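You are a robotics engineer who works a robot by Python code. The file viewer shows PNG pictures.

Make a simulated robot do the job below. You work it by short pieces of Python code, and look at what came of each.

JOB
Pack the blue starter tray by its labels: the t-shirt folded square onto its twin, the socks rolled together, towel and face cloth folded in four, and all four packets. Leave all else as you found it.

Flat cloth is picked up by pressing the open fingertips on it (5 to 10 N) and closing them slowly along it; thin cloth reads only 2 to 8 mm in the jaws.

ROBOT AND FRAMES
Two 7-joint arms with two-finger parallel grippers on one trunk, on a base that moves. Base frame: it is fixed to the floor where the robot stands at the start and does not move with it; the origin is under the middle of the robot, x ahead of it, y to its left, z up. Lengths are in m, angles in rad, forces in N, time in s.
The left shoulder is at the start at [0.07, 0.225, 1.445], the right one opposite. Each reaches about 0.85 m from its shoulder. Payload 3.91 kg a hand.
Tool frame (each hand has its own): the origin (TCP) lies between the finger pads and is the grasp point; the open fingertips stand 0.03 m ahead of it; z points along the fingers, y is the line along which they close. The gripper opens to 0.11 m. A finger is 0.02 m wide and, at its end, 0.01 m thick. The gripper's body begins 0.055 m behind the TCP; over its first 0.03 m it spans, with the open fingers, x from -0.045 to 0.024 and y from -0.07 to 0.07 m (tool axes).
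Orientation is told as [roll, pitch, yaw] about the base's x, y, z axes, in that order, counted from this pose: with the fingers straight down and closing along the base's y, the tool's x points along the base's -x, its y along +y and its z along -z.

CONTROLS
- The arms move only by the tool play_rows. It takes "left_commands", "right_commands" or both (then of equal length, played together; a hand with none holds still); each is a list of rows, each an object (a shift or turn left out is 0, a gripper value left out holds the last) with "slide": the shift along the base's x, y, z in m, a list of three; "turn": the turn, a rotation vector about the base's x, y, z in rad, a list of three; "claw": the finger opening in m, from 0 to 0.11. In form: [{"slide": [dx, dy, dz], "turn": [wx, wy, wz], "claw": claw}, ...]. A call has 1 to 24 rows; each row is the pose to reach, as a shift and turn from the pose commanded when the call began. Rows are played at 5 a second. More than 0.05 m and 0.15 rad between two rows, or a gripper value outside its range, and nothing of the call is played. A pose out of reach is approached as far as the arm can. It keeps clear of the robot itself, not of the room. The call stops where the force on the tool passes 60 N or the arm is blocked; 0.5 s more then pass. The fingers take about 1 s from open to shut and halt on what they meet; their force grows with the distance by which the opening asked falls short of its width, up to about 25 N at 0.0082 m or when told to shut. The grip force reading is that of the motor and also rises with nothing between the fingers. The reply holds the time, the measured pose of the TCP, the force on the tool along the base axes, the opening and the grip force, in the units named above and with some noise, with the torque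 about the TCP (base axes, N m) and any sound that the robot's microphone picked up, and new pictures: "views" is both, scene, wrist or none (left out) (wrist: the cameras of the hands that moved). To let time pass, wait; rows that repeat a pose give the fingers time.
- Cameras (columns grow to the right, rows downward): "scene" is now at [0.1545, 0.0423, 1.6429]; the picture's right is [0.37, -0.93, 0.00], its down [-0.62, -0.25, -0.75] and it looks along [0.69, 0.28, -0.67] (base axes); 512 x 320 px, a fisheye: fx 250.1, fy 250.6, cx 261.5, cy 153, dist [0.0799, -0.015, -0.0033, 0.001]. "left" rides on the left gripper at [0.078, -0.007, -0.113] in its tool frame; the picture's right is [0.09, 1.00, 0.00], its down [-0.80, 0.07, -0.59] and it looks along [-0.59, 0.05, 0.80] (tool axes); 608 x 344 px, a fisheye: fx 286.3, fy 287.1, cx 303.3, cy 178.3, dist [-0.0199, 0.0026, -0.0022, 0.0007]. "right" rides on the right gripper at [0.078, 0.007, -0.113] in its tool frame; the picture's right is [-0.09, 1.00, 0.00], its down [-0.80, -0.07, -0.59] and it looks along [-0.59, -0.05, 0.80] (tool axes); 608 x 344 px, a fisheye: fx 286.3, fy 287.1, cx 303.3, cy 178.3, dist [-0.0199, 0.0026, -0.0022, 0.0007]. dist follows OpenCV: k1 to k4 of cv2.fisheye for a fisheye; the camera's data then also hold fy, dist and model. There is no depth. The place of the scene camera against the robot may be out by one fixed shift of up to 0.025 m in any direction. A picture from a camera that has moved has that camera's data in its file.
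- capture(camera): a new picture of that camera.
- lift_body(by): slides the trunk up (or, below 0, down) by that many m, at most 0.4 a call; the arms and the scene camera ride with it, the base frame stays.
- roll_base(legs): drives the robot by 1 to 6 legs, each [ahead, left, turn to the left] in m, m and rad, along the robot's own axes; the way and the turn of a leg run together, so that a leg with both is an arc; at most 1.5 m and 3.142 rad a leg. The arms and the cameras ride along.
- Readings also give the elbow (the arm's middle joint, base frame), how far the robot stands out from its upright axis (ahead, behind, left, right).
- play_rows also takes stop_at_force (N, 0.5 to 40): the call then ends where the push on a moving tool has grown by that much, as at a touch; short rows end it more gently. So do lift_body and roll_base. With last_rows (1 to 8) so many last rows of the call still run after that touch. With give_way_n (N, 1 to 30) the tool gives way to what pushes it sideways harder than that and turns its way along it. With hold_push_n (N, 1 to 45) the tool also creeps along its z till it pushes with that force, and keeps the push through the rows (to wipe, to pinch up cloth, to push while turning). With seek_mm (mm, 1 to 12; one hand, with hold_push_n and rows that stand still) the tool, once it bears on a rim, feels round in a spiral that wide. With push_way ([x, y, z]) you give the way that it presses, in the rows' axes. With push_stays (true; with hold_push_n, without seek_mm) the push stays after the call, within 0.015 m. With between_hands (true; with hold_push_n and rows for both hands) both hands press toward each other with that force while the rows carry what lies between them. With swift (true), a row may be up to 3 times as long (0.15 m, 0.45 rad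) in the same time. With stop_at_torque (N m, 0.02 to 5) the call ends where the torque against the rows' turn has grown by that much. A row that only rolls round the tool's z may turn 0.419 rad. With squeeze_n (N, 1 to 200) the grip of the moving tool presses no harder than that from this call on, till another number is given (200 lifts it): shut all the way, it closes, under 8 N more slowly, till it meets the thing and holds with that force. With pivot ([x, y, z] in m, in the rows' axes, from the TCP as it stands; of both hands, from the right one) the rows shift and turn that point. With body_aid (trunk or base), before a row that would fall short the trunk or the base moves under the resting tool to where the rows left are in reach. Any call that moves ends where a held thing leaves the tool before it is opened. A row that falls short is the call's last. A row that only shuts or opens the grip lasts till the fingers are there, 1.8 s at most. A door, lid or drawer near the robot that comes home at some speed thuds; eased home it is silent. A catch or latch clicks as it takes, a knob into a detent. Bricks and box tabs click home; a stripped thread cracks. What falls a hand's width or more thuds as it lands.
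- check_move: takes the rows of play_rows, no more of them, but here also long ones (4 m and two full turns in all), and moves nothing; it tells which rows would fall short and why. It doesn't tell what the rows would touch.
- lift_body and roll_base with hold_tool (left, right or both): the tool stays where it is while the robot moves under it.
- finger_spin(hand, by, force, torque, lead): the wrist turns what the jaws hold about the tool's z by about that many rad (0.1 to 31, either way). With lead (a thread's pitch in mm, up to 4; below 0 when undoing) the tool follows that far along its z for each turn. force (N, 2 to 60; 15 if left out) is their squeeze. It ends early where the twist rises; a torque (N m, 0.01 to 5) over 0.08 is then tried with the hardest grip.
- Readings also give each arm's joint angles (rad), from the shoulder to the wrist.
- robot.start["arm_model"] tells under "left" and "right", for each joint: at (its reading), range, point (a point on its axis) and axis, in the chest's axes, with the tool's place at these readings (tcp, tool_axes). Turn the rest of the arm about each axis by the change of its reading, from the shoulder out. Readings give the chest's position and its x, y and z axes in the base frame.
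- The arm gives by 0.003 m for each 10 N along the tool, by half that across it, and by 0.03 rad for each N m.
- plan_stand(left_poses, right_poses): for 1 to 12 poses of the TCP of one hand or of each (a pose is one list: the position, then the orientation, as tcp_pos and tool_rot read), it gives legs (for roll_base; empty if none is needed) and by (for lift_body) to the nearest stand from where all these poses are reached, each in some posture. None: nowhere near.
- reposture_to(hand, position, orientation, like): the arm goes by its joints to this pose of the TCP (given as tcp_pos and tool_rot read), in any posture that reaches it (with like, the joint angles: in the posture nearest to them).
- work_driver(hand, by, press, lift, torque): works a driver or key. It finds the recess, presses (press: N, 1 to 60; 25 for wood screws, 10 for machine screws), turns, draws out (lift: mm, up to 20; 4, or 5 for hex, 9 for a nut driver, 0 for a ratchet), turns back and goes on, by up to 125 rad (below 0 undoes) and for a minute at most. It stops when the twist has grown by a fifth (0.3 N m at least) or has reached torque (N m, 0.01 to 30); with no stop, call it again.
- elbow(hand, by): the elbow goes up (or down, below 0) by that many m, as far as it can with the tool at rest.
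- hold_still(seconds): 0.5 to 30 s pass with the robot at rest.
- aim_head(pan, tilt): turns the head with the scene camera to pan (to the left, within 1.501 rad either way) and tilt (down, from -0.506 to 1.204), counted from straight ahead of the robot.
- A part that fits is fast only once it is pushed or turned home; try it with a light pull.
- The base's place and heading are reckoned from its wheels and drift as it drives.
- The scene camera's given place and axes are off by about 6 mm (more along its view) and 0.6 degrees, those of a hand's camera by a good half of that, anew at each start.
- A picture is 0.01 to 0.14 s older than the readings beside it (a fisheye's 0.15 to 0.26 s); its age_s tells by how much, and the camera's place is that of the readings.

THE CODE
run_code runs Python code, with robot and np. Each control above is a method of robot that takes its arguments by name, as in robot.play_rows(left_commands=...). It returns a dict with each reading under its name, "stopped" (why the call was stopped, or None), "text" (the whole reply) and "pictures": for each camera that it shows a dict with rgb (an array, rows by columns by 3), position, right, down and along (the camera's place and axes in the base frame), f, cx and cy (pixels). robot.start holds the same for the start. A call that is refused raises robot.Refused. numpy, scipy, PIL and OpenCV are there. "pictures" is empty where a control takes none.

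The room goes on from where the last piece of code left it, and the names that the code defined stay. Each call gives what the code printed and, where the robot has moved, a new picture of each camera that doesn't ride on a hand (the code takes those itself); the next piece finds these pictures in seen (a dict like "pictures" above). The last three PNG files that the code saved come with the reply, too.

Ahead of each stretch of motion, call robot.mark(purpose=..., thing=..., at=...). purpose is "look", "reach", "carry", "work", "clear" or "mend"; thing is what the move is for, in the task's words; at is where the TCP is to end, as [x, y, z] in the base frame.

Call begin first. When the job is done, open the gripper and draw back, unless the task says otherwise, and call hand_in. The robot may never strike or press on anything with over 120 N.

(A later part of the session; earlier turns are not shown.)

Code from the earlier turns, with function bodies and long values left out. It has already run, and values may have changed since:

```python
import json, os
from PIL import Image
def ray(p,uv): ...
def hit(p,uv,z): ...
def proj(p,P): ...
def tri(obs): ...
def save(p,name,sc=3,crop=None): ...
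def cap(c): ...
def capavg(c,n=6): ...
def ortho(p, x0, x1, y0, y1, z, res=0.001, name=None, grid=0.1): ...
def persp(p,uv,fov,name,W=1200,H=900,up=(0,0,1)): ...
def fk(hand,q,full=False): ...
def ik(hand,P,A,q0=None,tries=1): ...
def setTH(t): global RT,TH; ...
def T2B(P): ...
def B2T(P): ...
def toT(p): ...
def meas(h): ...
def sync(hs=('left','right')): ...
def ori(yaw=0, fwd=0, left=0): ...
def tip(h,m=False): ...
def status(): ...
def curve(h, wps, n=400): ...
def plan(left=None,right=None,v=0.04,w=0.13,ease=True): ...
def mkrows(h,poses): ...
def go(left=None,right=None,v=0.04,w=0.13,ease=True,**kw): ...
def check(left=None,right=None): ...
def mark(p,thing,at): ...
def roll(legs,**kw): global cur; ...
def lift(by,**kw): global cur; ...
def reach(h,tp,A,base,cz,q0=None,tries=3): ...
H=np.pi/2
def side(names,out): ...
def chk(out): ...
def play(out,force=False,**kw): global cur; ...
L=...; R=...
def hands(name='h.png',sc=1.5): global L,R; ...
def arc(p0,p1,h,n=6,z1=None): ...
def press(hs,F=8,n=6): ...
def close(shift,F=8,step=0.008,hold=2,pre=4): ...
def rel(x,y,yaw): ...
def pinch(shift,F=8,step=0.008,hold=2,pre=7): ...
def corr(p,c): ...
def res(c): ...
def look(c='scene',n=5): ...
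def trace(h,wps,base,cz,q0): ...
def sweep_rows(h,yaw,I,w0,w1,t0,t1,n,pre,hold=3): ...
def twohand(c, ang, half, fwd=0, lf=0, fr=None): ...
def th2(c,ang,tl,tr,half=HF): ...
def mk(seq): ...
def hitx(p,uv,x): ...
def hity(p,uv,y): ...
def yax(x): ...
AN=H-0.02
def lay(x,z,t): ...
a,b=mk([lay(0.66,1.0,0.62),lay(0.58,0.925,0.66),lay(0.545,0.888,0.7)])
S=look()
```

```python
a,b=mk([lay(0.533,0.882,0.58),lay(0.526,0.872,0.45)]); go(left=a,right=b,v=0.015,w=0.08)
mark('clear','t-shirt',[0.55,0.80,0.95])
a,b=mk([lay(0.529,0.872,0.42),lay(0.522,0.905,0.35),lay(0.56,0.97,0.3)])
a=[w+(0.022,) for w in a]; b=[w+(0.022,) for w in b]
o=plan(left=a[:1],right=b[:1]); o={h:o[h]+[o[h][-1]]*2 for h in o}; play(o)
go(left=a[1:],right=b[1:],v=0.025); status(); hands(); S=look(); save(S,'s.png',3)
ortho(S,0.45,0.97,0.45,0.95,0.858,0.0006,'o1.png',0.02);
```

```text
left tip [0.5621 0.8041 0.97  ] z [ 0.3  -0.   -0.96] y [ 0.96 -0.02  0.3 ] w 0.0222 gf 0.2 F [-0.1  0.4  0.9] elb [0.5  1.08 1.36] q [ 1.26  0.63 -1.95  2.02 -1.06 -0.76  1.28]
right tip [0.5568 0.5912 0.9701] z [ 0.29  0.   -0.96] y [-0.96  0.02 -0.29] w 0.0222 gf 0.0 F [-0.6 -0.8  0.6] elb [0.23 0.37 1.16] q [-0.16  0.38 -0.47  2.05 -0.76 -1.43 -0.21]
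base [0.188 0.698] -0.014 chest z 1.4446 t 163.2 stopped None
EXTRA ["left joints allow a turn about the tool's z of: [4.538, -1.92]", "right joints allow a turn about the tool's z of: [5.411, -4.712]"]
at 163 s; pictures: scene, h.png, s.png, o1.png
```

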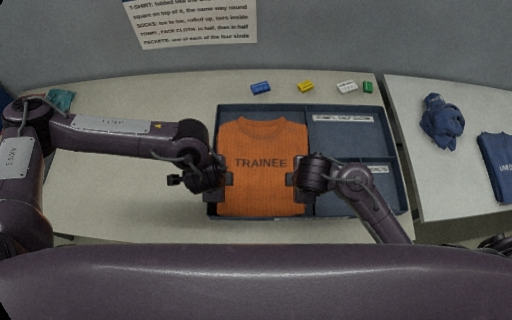

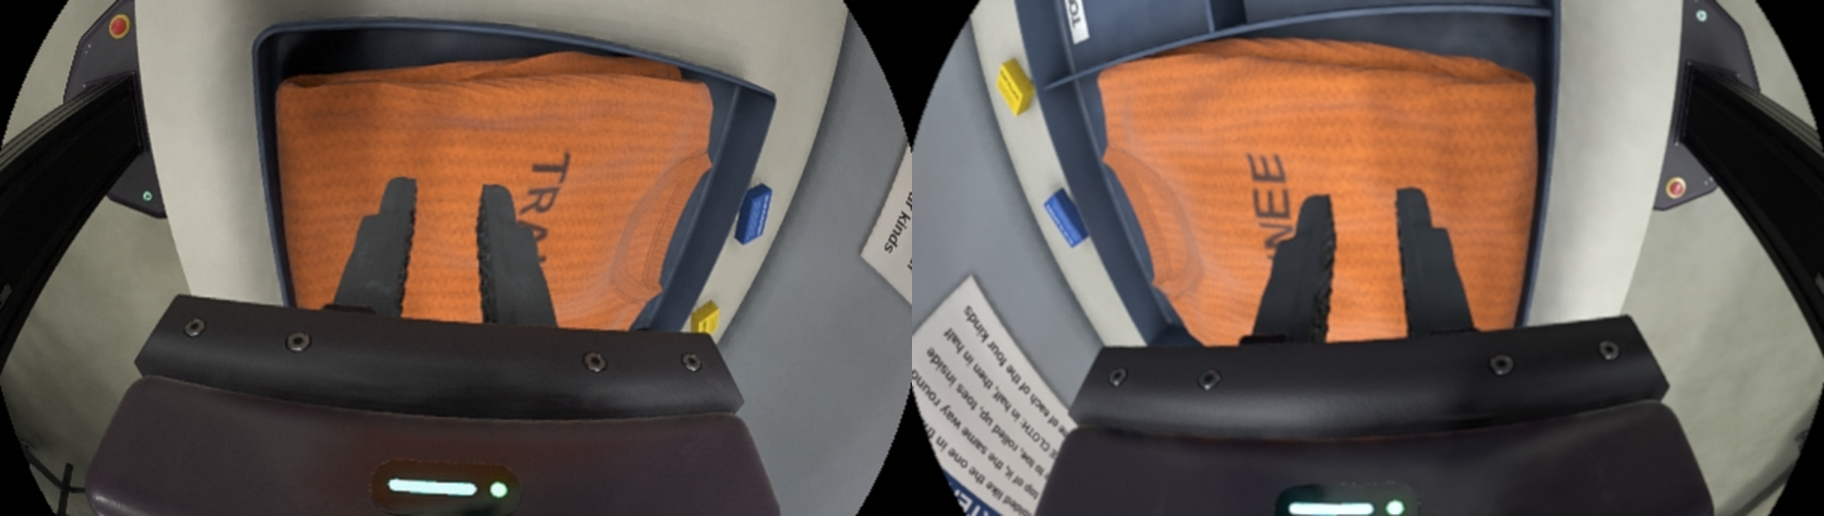

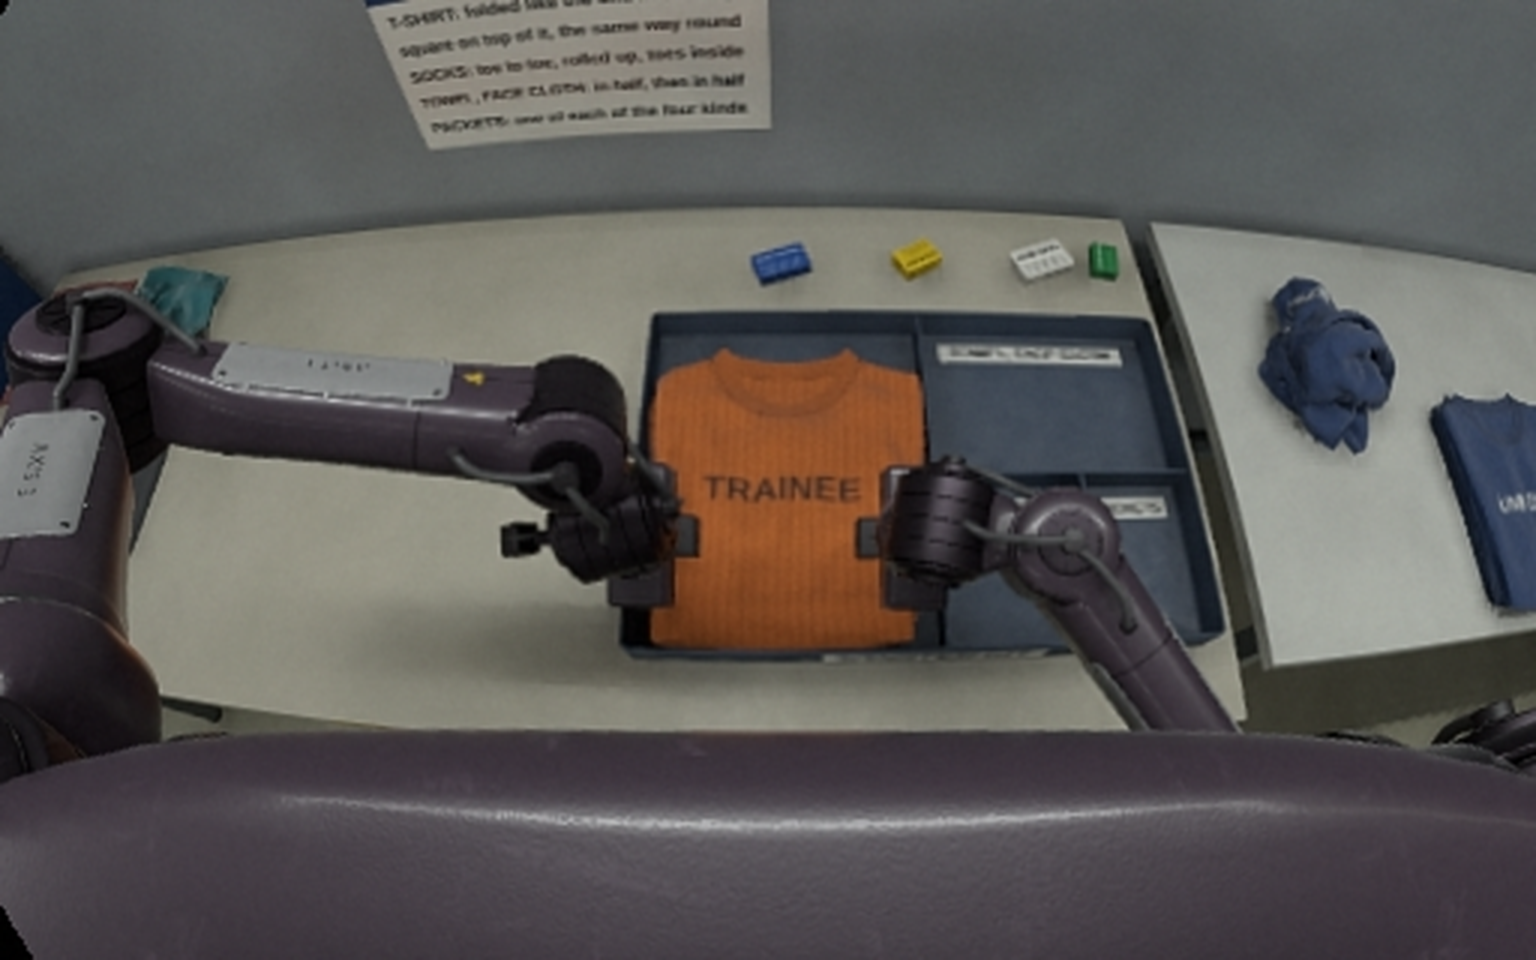

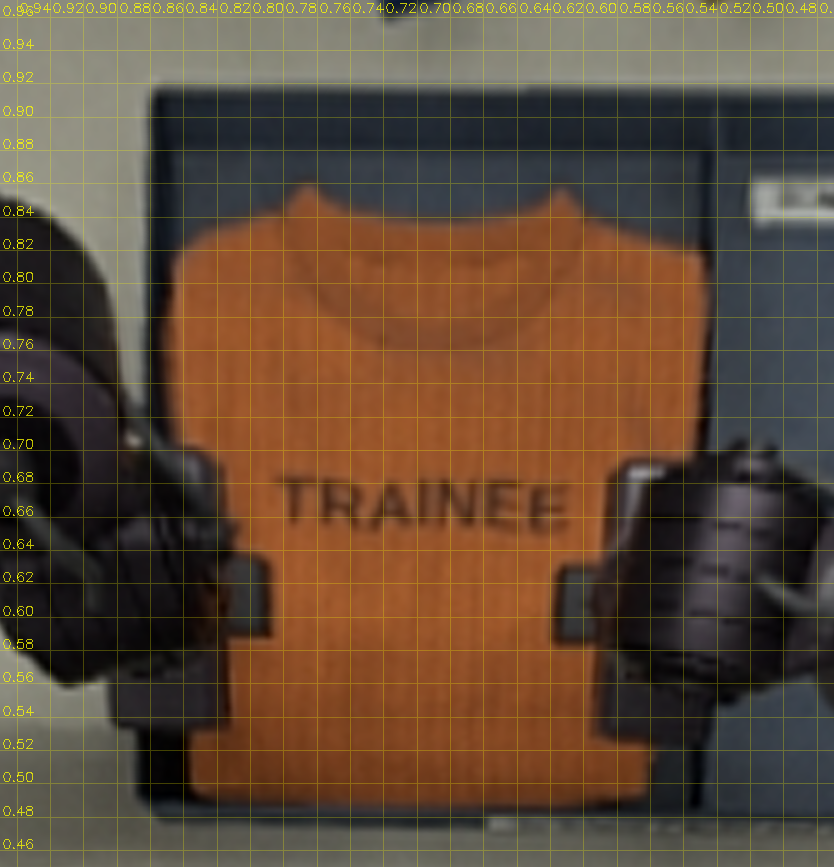

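```python
a=ortho(L,0.46,0.92,0.76,0.92,0.88,0.0005,'oa.png',0.02); b=ortho(R,0.46,0.92,0.48,0.64,0.88,0.0005,'ob.png',0.02)
ortho(L,0.46,0.92,0.76,0.92,0.855,0.0005,'oc.png',0.02); ortho(R,0.46,0.92,0.48,0.64,0.855,0.0005,'od.png',0.02)
side(['oa.png','ob.png','oc.png','od.png'],'o1.png')
ortho(S,0.45,0.97,0.45,0.95,0.88,0.0006,'o2.png',0.02);
print(L['position'],R['position'])
```

```text
[0.5158 0.8834 1.1049] [0.507  0.5126 1.1039]
at 163 s; pictures: o1.png, o2.png
```

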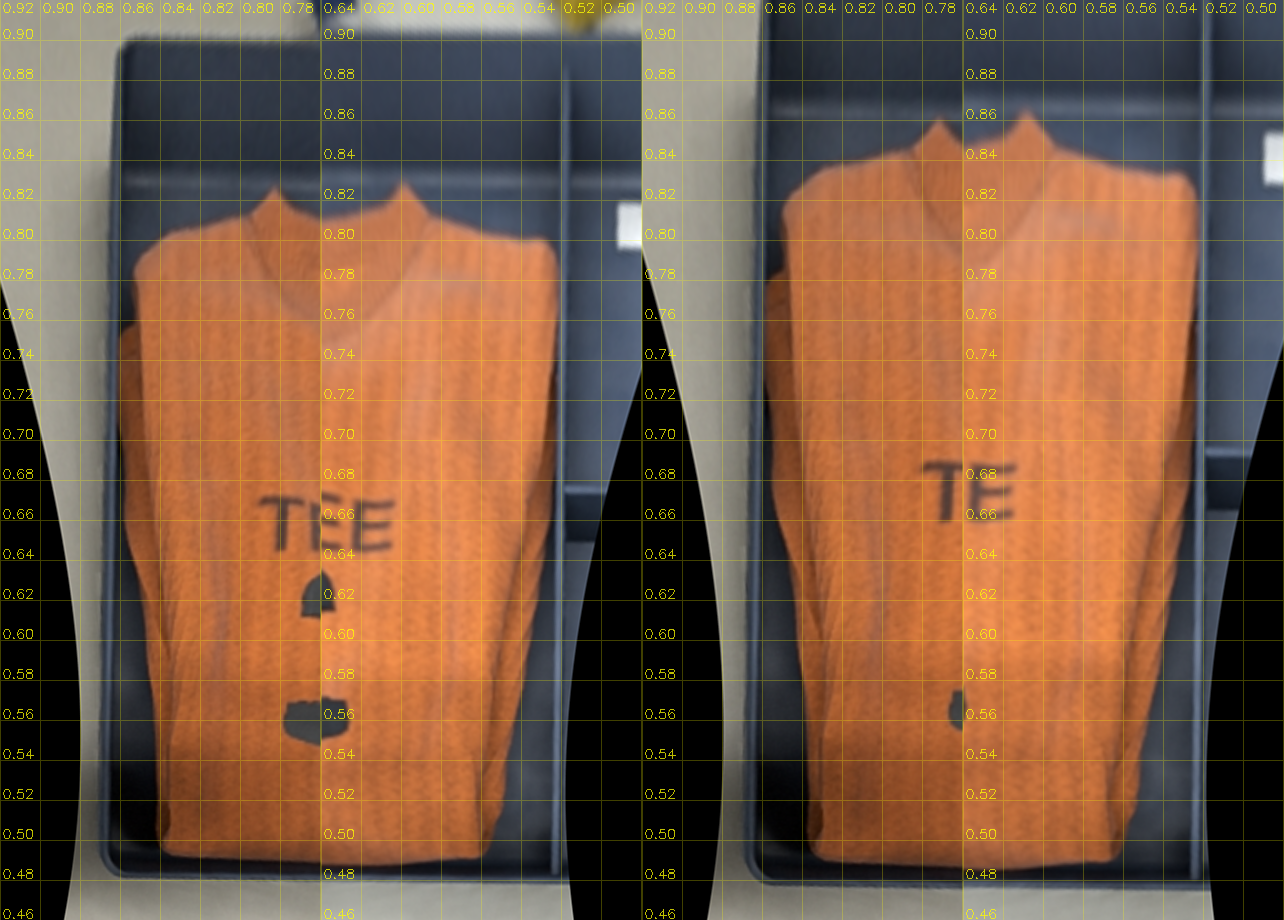

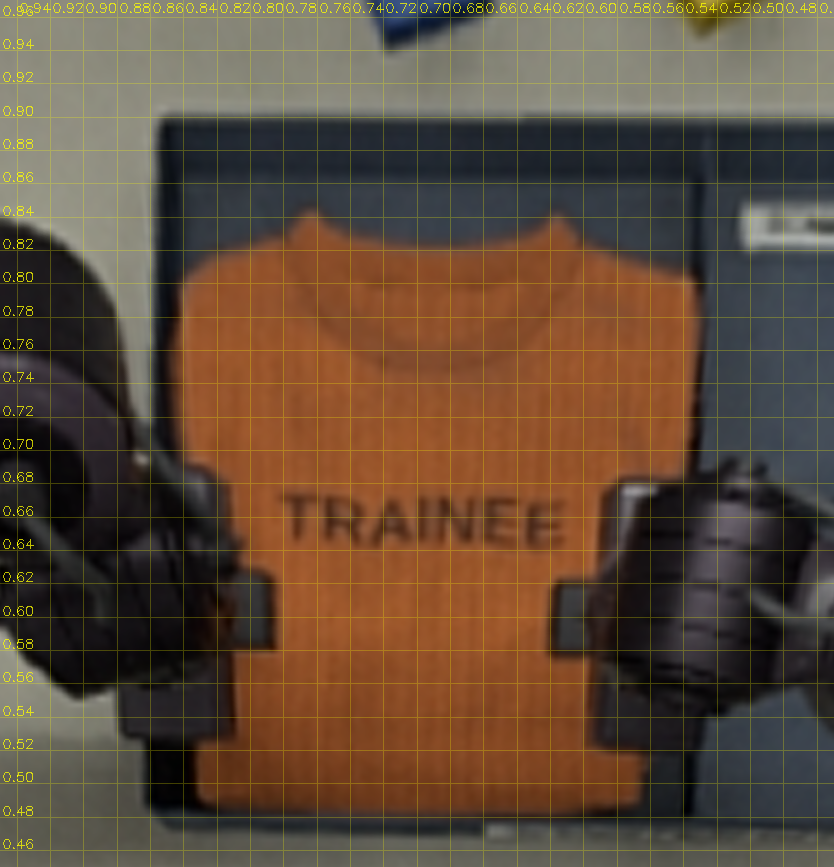

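```python
def wl(x): return 0.865-0.02*(x-0.5)
def wr(x): return 0.526-0.016*(x-0.5)
AL=ori(-H-0.02); AR=ori(H-0.02)
mark('mend','t-shirt',[0.53,0.85,0.838])
go(left=[([0.528,wl(0.528)-0.0145,0.97],AL,0.0)],right=[([0.528,wr(0.528)+0.0145,0.97],AR,0.0)])
lift(-0.08)
Lp=[([x,wl(x)-o,0.838],AL) for x,o in ((0.528,0.0145),(0.57,0.018),(0.68,0.02),(0.80,0.02))]
Rp=[([x,wr(x)+o,0.838],AR) for x,o in ((0.528,0.0145),(0.57,0.018),(0.68,0.02),(0.80,0.02))]
print(chk(plan(left=Lp,right=Rp)))
go(left=Lp[:1],right=Rp[:1],v=0.02,stop_at_force=8); status(); hands()
```

```text
every row is in reach
STOPPED stopped in row 2 (left hand): the force on the tool changed by as much as was asked; the commanded pose now lies on the row's line, as far along as the tool got
left tip [0.5281 0.851  0.8747] z [ 0. -0. -1.] y [ 1.   -0.02  0.  ] w 0.0 gf 19.8 F [-0.8 -0.6  1.6] elb [0.48 1.11 1.29] q [ 1.27  0.76 -1.93  1.96 -1.11 -0.42  1.15]
right tip [0.5282 0.5412 0.8744] z [ 0. -0. -1.] y [-1.    0.02 -0.  ] w 0.0 gf 19.7 F [-1.2 -1.4  0.7] elb [0.18 0.49 1.07] q [-0.33 -0.04 -0.08  2.   -0.56 -1.7  -0.96]
base [0.188 0.698] -0.014 chest z 1.3639 t 168.8 stopped stopped in row 2 (left hand): the force on the tool changed by as much as was asked; the commanded pose now lies on the row's line, as far along as the tool got
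EXTRA ["left joints allow a turn about the tool's z of: [4.363, -1.92]", "right joints allow a turn about the tool's z of: [0.698, -1.047]", "stopped in row 2 (left hand): the force on the tool changed by as much as was asked; the commanded pose now lies on the row's line, as far along as the tool got"]
at 169 s; pictures: scene, h.png
```

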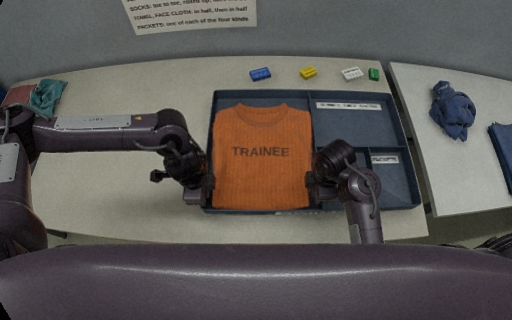

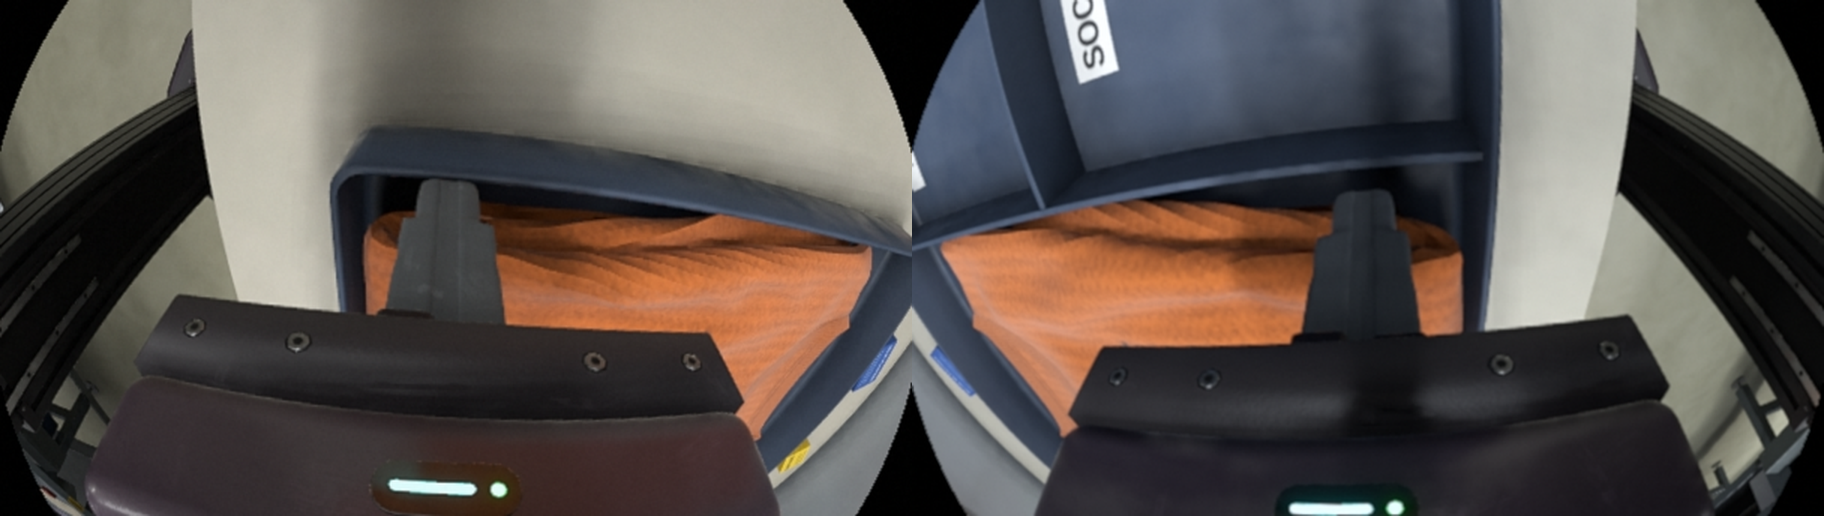

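```python
Lp[0]=([0.528,wl(0.528)-0.016,0.838],AL); Rp[0]=([0.528,wr(0.528)+0.0155,0.838],AR)
ok=go(left=Lp[:1],right=Rp[:1],v=0.015,stop_at_force=12); status()
if ok:
    mark('mend','t-shirt',[0.80,0.84,0.838])
    go(left=Lp[1:3],right=Rp[1:3],v=0.015); status()
hands(); S=look(); ortho(S,0.45,0.97,0.45,0.95,0.858,0.0006,'o1.png',0.02);
```

```text
STOPPED stopped in row 2 (left hand): the force on the tool changed by as much as was asked; the commanded pose now lies on the row's line, as far along as the tool got
left tip [0.5282 0.8513 0.8747] z [ 0.  0. -1.] y [ 1.   -0.02  0.  ] w 0.0 gf 19.1 F [-0.7  1.7  0.2] elb [0.48 1.11 1.29] q [ 1.26  0.75 -1.93  1.96 -1.11 -0.42  1.15]
right tip [0.5281 0.5413 0.8715] z [ 0. -0. -1.] y [-1.    0.02 -0.  ] w 0.0 gf 19.4 F [-2.  -0.5 -0.3] elb [0.18 0.48 1.07] q [-0.33 -0.04 -0.08  2.   -0.56 -1.69 -0.95]
base [0.188 0.698] -0.014 chest z 1.3639 t 169.8 stopped stopped in row 2 (left hand): the force on the tool changed by as much as was asked; the commanded pose now lies on the row's line, as far along as the tool got
EXTRA ["left joints allow a turn about the tool's z of: [4.363, -1.92]", "right joints allow a turn about the tool's z of: [0.698, -1.047]", "stopped in row 2 (left hand): the force on the tool changed by as much as was asked; the commanded pose now lies on the row's line, as far along as the tool got"]
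at 170 s; pictures: scene, h.png, o1.png
```

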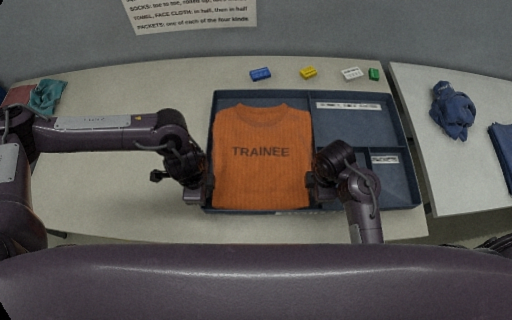

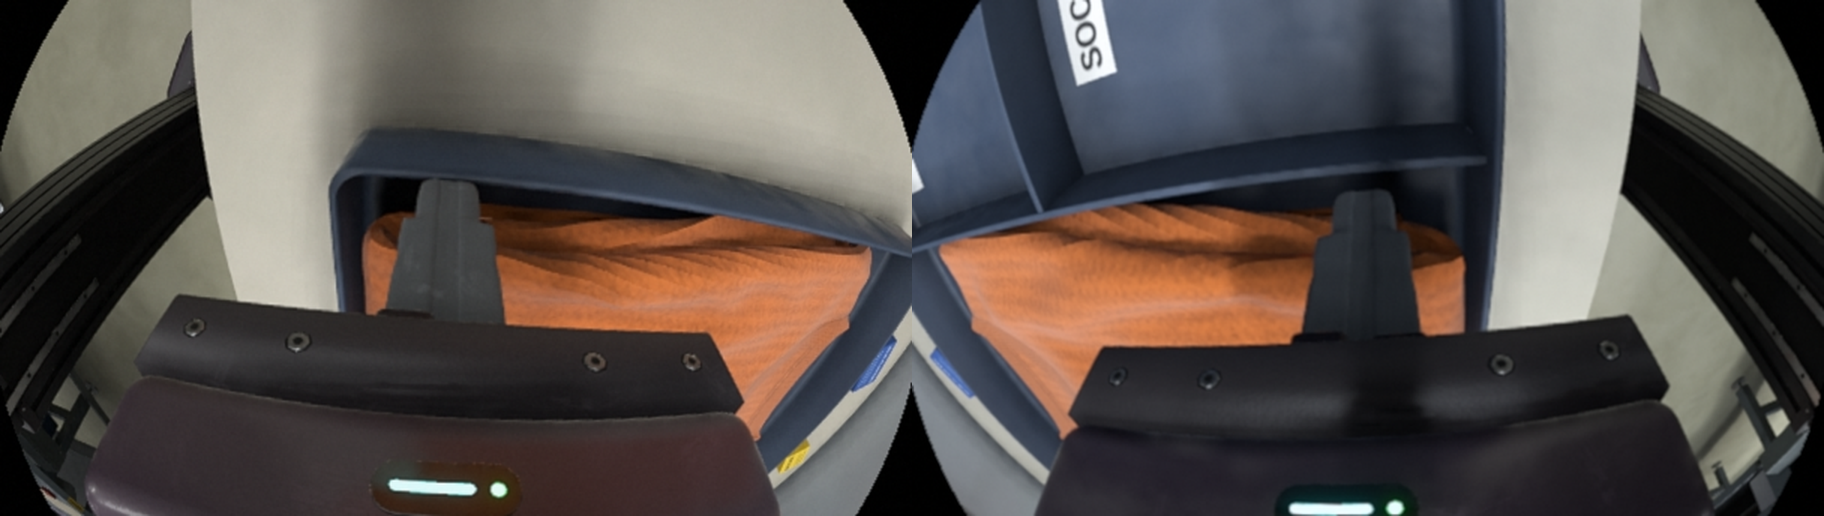

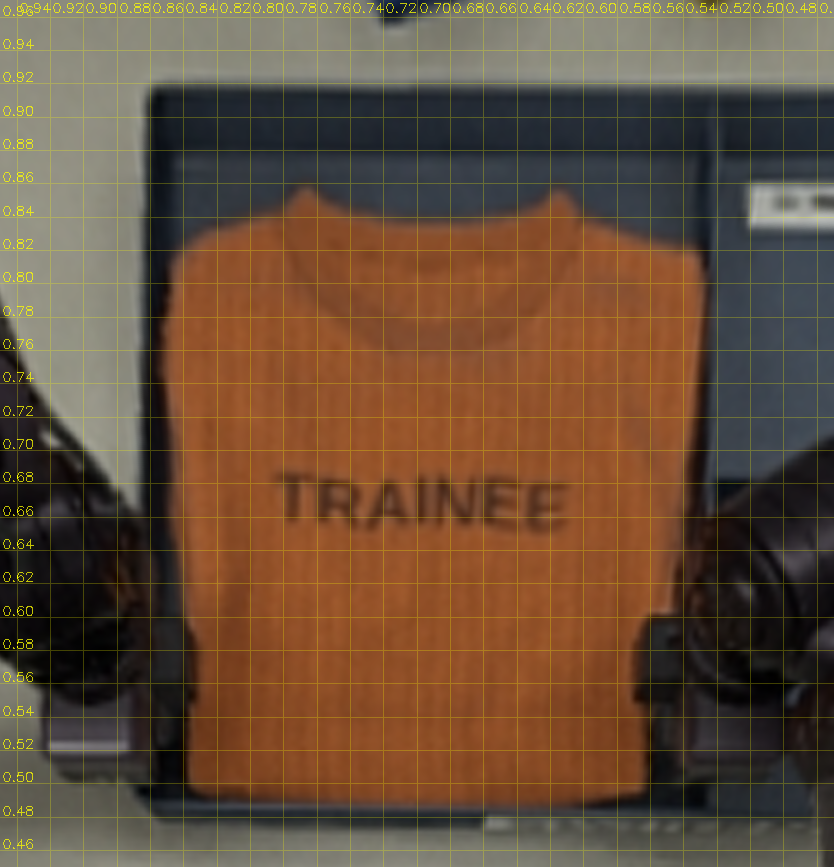

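```python
go(left=[([0.53,0.8455,0.877],AL)],v=0.01)
Lp=[([x,wl(x)-o,0.838],AL) for x,o in ((0.53,0.019),(0.57,0.021),(0.68,0.022),(0.80,0.022))]
ok=go(left=Lp[:1],right=Rp[:1],v=0.015,stop_at_force=10); status()
hands()
```

```text
left tip [0.5295 0.8454 0.838 ] z [-0. -0. -1.] y [ 1.   -0.02 -0.  ] w 0.0 gf 19.2 F [-0.6  3.1  0.6] elb [0.48 1.1  1.27] q [ 1.19  0.7  -1.95  1.85 -1.03 -0.44  1.07]
right tip [0.5278 0.5401 0.8375] z [-0. -0. -1.] y [-1.    0.02  0.  ] w 0.0 gf 19.5 F [-0.9 -1.   0. ] elb [0.18 0.47 1.07] q [-0.31  0.03 -0.11  1.9  -0.54 -1.59 -0.9 ]
base [0.188 0.698] -0.014 chest z 1.364 t 172.5 stopped None
EXTRA ["left joints allow a turn about the tool's z of: [4.363, -2.094]", "right joints allow a turn about the tool's z of: [5.236, -2.793]"]
at 173 s; pictures: scene, h.png
```

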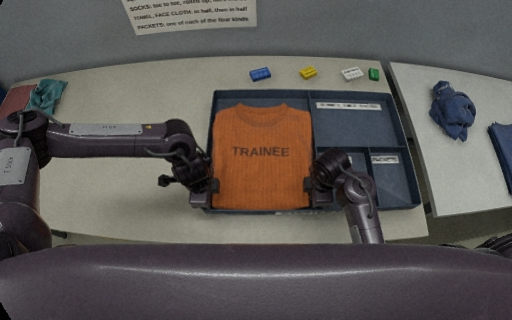

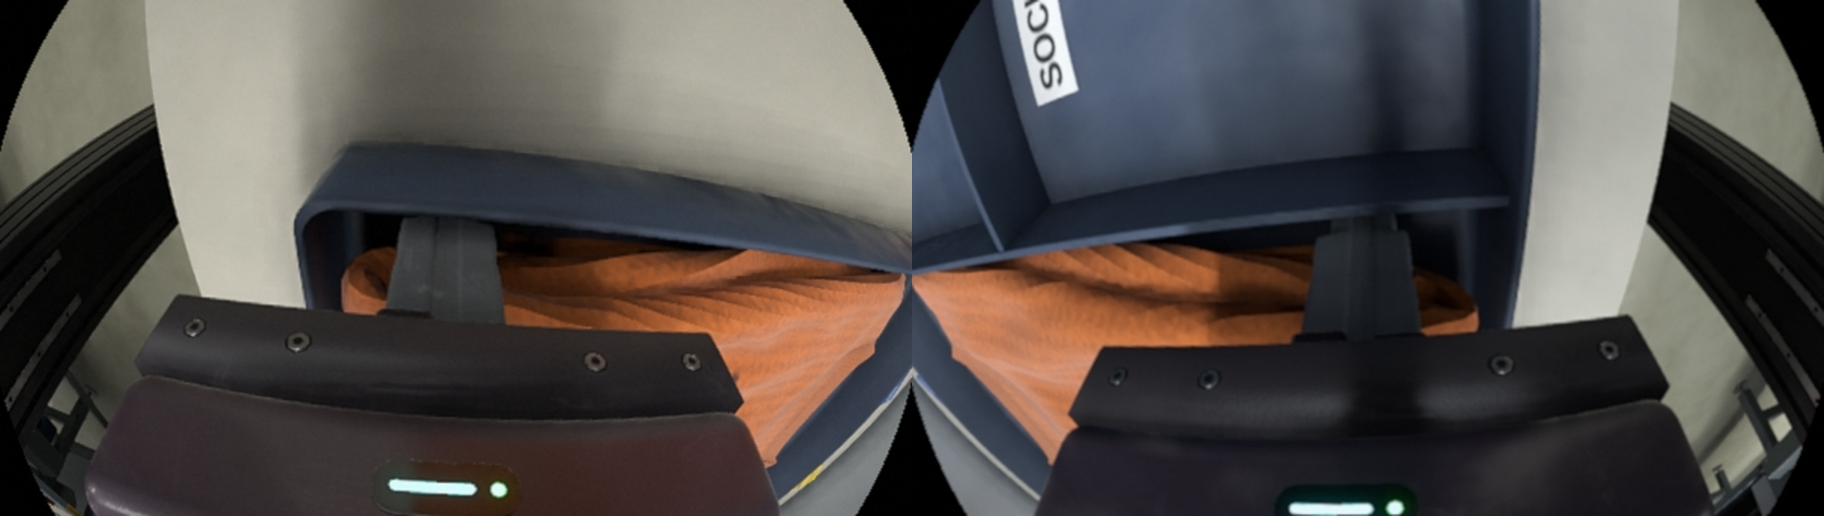

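```python
mark('mend','t-shirt',[0.80,0.84,0.838])
go(left=Lp[1:3],right=Rp[1:3],v=0.015); status()
hands(); S=look(); ortho(S,0.45,0.97,0.45,0.95,0.858,0.0006,'o1.png',0.02);
```

```text
left tip [0.6805 0.8396 0.8382] z [-0.  0. -1.] y [ 1.   -0.02 -0.  ] w 0.0 gf 19.6 F [-1.9  1.7  1.2] elb [0.52 1.04 1.27] q [ 1.26  0.47 -1.88  1.31 -1.07 -0.16  0.83]
right tip [0.6799 0.5422 0.8382] z [-0. -0. -1.] y [-1.    0.02  0.  ] w 0.0 gf 19.7 F [-1.  -2.9  1.8] elb [0.33 0.48 1.07] q [ 0.18 -0.02 -0.09  1.41 -0.5  -1.59 -0.97]
base [0.188 0.698] -0.014 chest z 1.3643 t 175.3 stopped None
EXTRA ["left joints allow a turn about the tool's z of: [4.189, -2.443]", "right joints allow a turn about the tool's z of: [3.665, -2.967]"]
at 177 s; pictures: scene, h.png, o1.png
```

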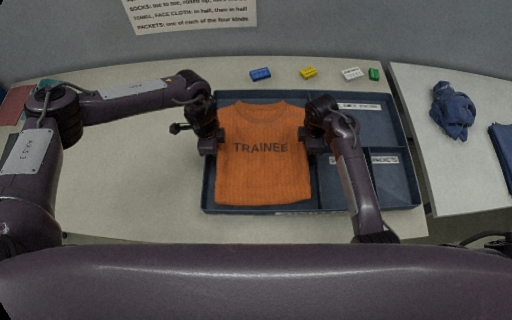

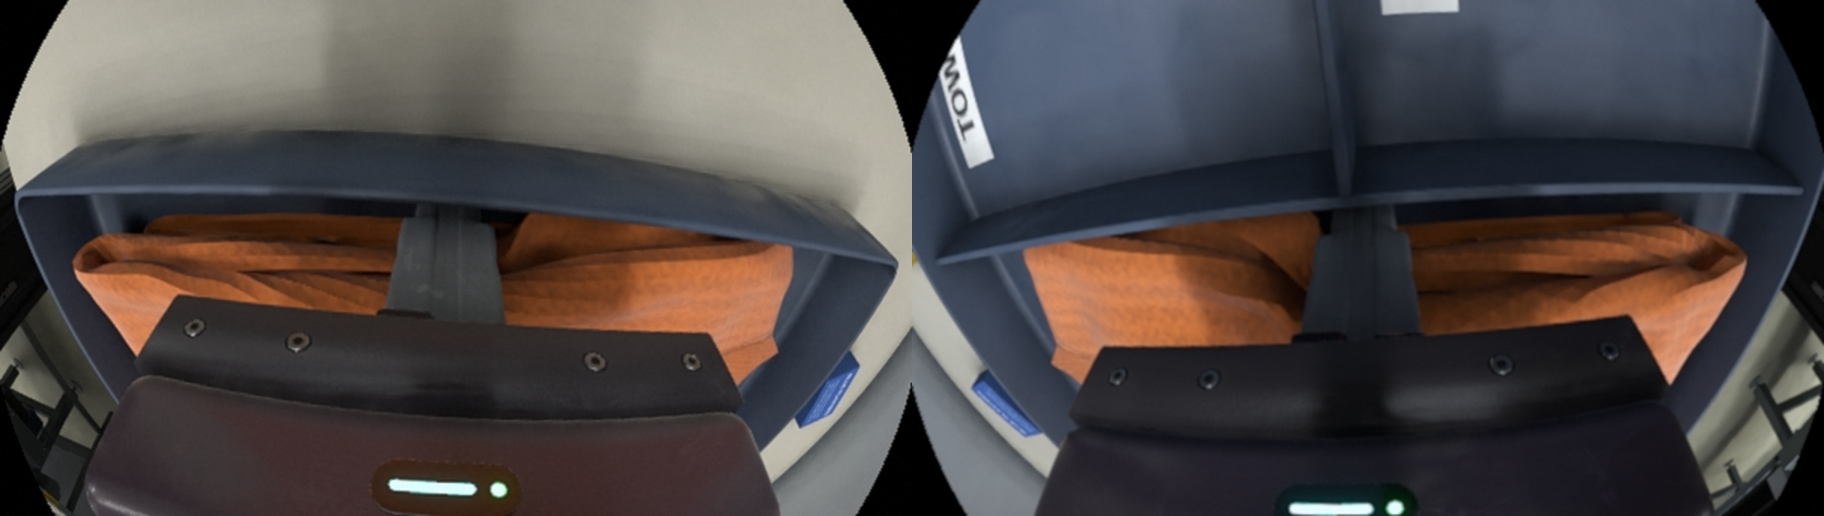

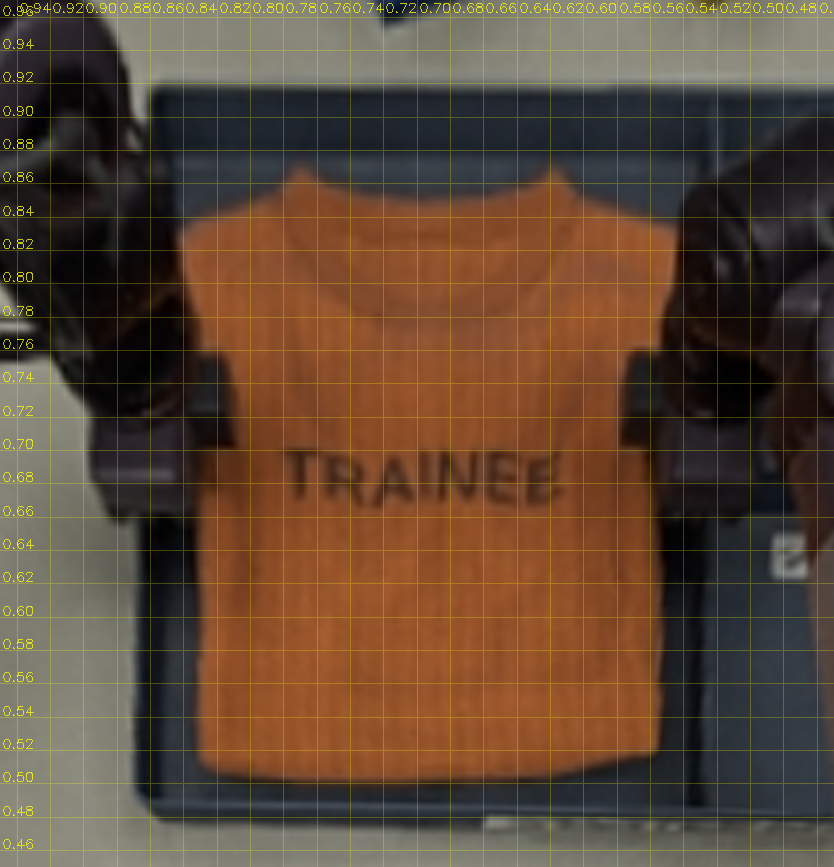

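```python
save(L,'la.png',3,(0,90,608,260)); save(R,'ra.png',3,(0,90,608,260))
ims=[np.array(Image.open(n)) for n in ('la.png','ra.png')]; os.remove('la.png'); os.remove('ra.png'); Image.fromarray(np.vstack(ims)).save('h.png')
print(hitx(L,[(148/1.5,232/1.5),(152/1.5,217/1.5)],0.515), hity(L,[(148/1.5,232/1.5),(152/1.5,217/1.5)],0.829))
print(hitx(R,[((1680-912)/1.5,222/1.5),((1668-912)/1.5,213/1.5)],0.512), hity(R,[((1680-912)/1.5,222/1.5),((1668-912)/1.5,213/1.5)],0.563))
print(hity(L,[(300/1.5,240/1.5),(300/1.5,272/1.5),(300/1.5,280/1.5)],0.829))
```

```text
[[0.515  0.8099 0.8172]
 [0.515  0.8152 0.81  ]] [[0.5435 0.829  0.8461]
 [0.5367 0.829  0.833 ]]
[[0.512  0.5726 0.8161]
 [0.512  0.5742 0.8037]] [[0.5261 0.563  0.8306]
 [0.5282 0.563  0.8216]]
[[0.6222 0.829  0.8479]
 [0.6283 0.829  0.8679]
 [0.6296 0.829  0.8723]]
at 177 s; pictures: h.png
```

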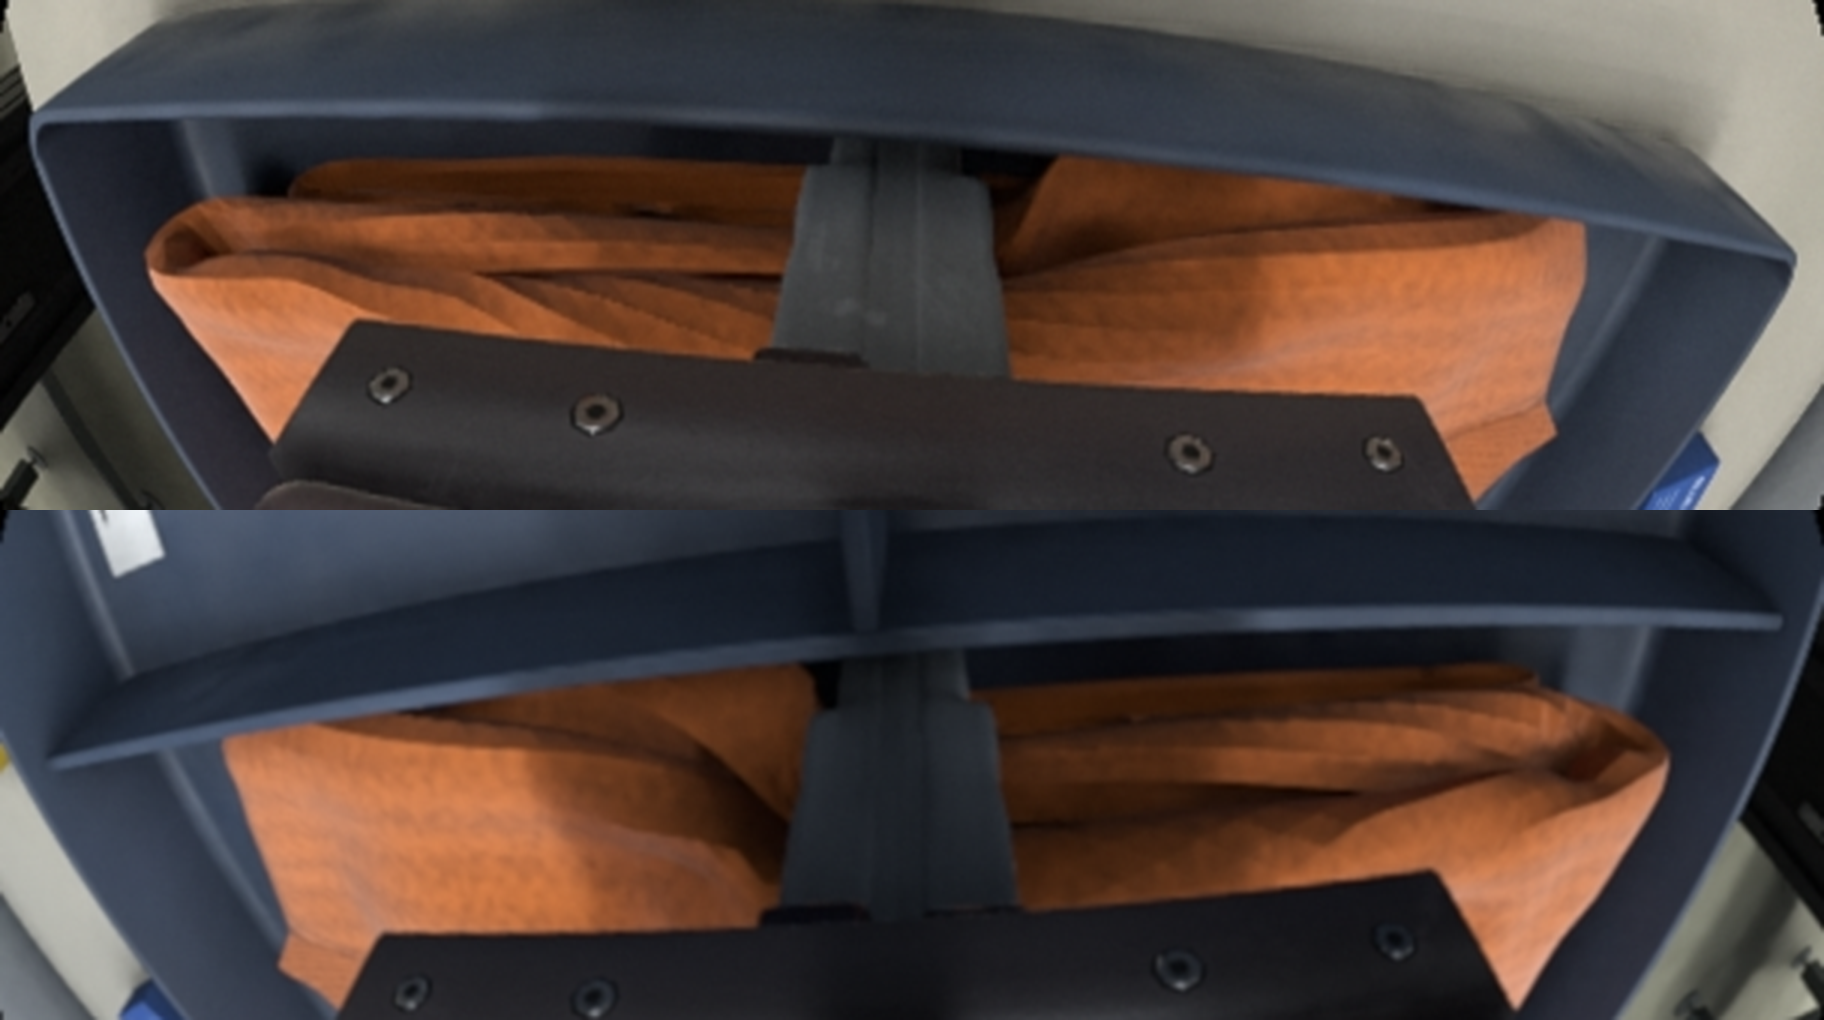

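```python
def pp(x,o,z): return ([x,wl(x)-o-0.003,z],AL),([x,wr(x)+o,z],AR)
def pats(seq,v=0.012):
    W=[pp(*s) for s in seq]; return go(left=[w[0] for w in W],right=[w[1] for w in W],v=v)
pats([(0.68,0.021,0.848),(0.685,0.036,0.849),(0.68,0.016,0.846),(0.70,0.015,0.84),(0.725,0.016,0.84),(0.725,0.022,0.848),(0.725,0.034,0.849)])
status(); hands(); S=look(); ortho(S,0.45,0.97,0.45,0.95,0.858,0.0006,'o1.png',0.02);
```

```text
left tip [0.7249 0.823  0.8484] z [-0.  0. -1.] y [ 1.   -0.02 -0.  ] w 0.0 gf 19.4 F [-1.1  0.5  0.5] elb [0.54 1.   1.28] q [ 1.28  0.34 -1.87  1.09 -1.09 -0.07  0.77]
right tip [0.7254 0.5555 0.8486] z [-0. -0. -1.] y [-1.    0.02  0.  ] w 0.0 gf 19.5 F [-0.6 -0.8  1.2] elb [0.37 0.48 1.09] q [ 0.34 -0.04 -0.11  1.23 -0.47 -1.57 -0.97]
base [0.188 0.698] -0.014 chest z 1.3645 t 179.6 stopped None
EXTRA ["left joints allow a turn about the tool's z of: [4.189, -5.236]", "right joints allow a turn about the tool's z of: [2.967, -4.189]"]
at 181 s; pictures: scene, h.png, o1.png
```

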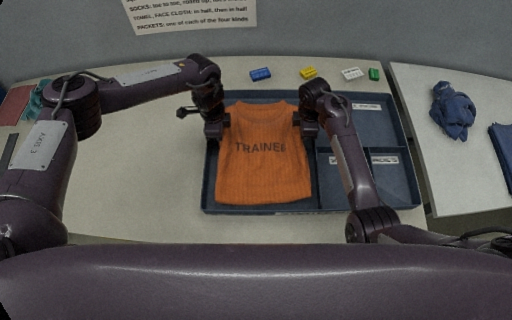

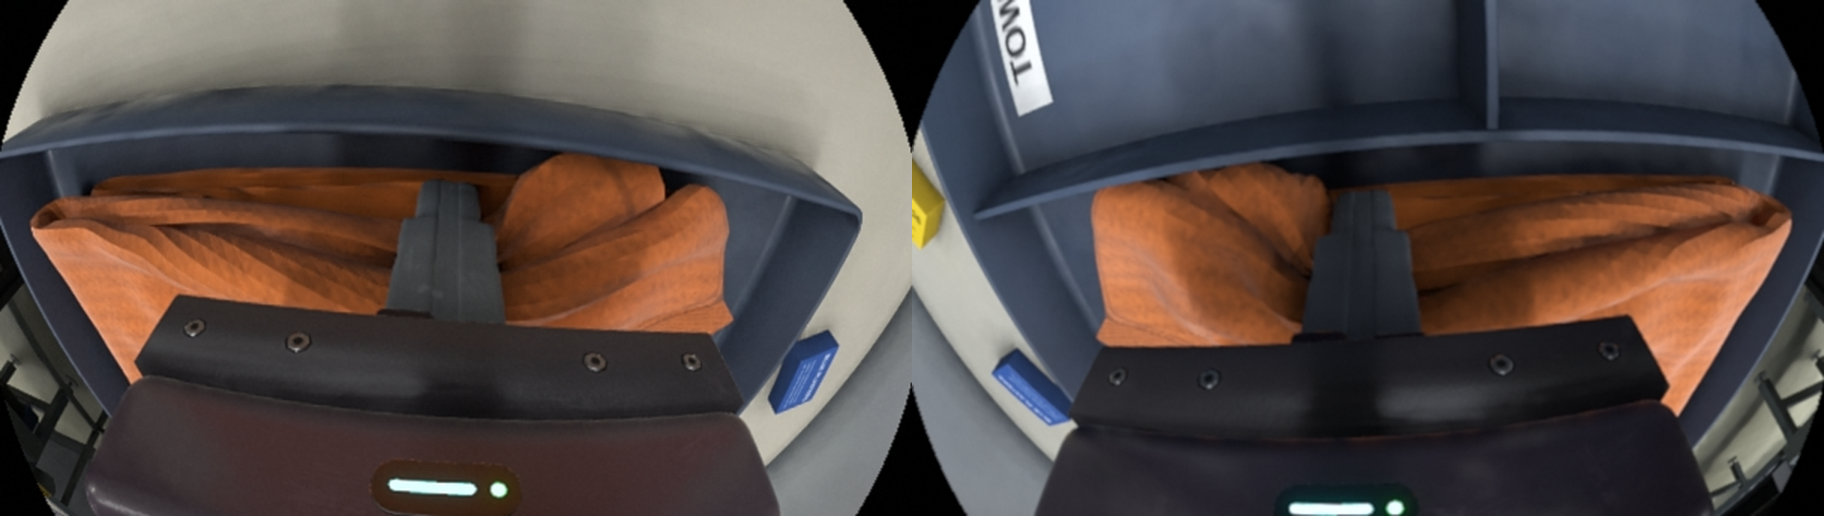

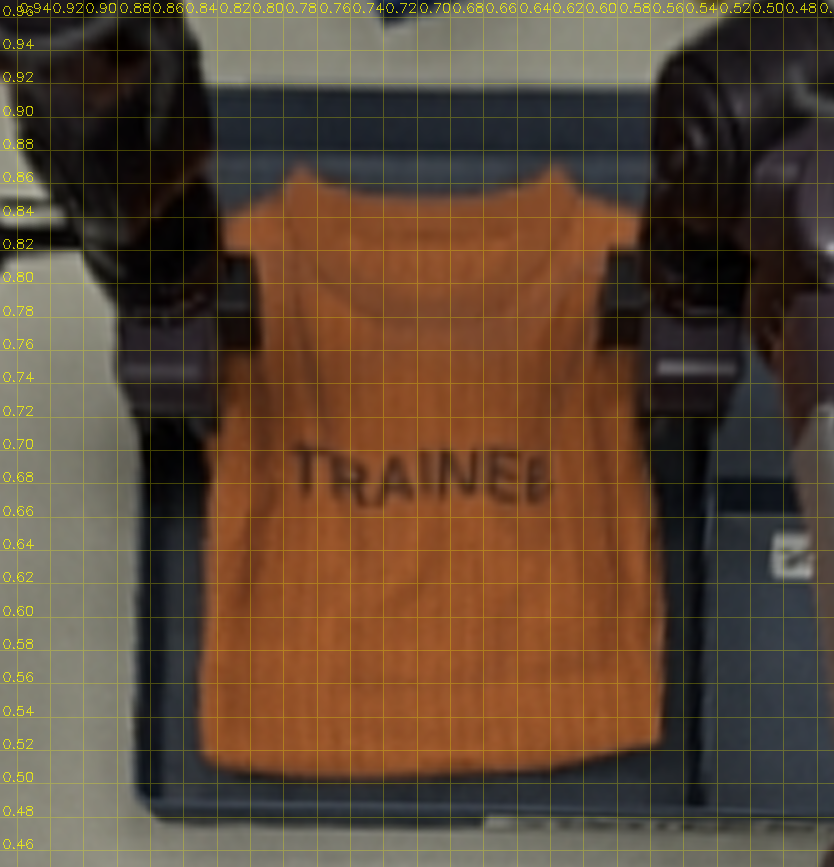

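```python
pats([(0.722,0.015,0.846),(0.745,0.014,0.84),(0.77,0.015,0.84),(0.77,0.021,0.847),(0.77,0.029,0.849),(0.768,0.014,0.846),(0.805,0.014,0.842),(0.805,0.02,0.847),(0.803,0.027,0.849),(0.80,0.016,0.855),(0.79,0.016,0.90),(0.76,0.01,0.95)])
status(); hands(); S=look(); ortho(S,0.45,0.97,0.45,0.95,0.862,0.0006,'o1.png',0.02);
ortho(L,0.46,0.92,0.68,0.90,0.858,0.0005,'oc.png',0.02); ortho(R,0.46,0.92,0.48,0.70,0.858,0.0005,'od.png',0.02)
side(['oc.png','od.png'],'o2.png')
```

```text
left tip [0.7601 0.8461 0.9502] z [-0. -0. -1.] y [ 1.   -0.02 -0.  ] w 0.0 gf 19.4 F [-1.2  3.1  0.5] elb [0.54 1.02 1.33] q [ 1.48  0.41 -1.83  1.15 -1.26  0.04  0.75]
right tip [0.7597 0.5313 0.9497] z [ 0.  0. -1.] y [-1.    0.02  0.  ] w 0.0 gf 19.4 F [-0.4 -0.5 -0.2] elb [0.41 0.5  1.11] q [ 0.48 -0.12  0.06  1.32 -0.55 -1.83 -1.03]
base [0.188 0.698] -0.014 chest z 1.3653 t 189.4 stopped None
EXTRA ["left joints allow a turn about the tool's z of: [4.189, -2.269]", "right joints allow a turn about the tool's z of: [0.698, -2.618]"]
at 189 s; pictures: scene, h.png, o1.png, o2.png
```

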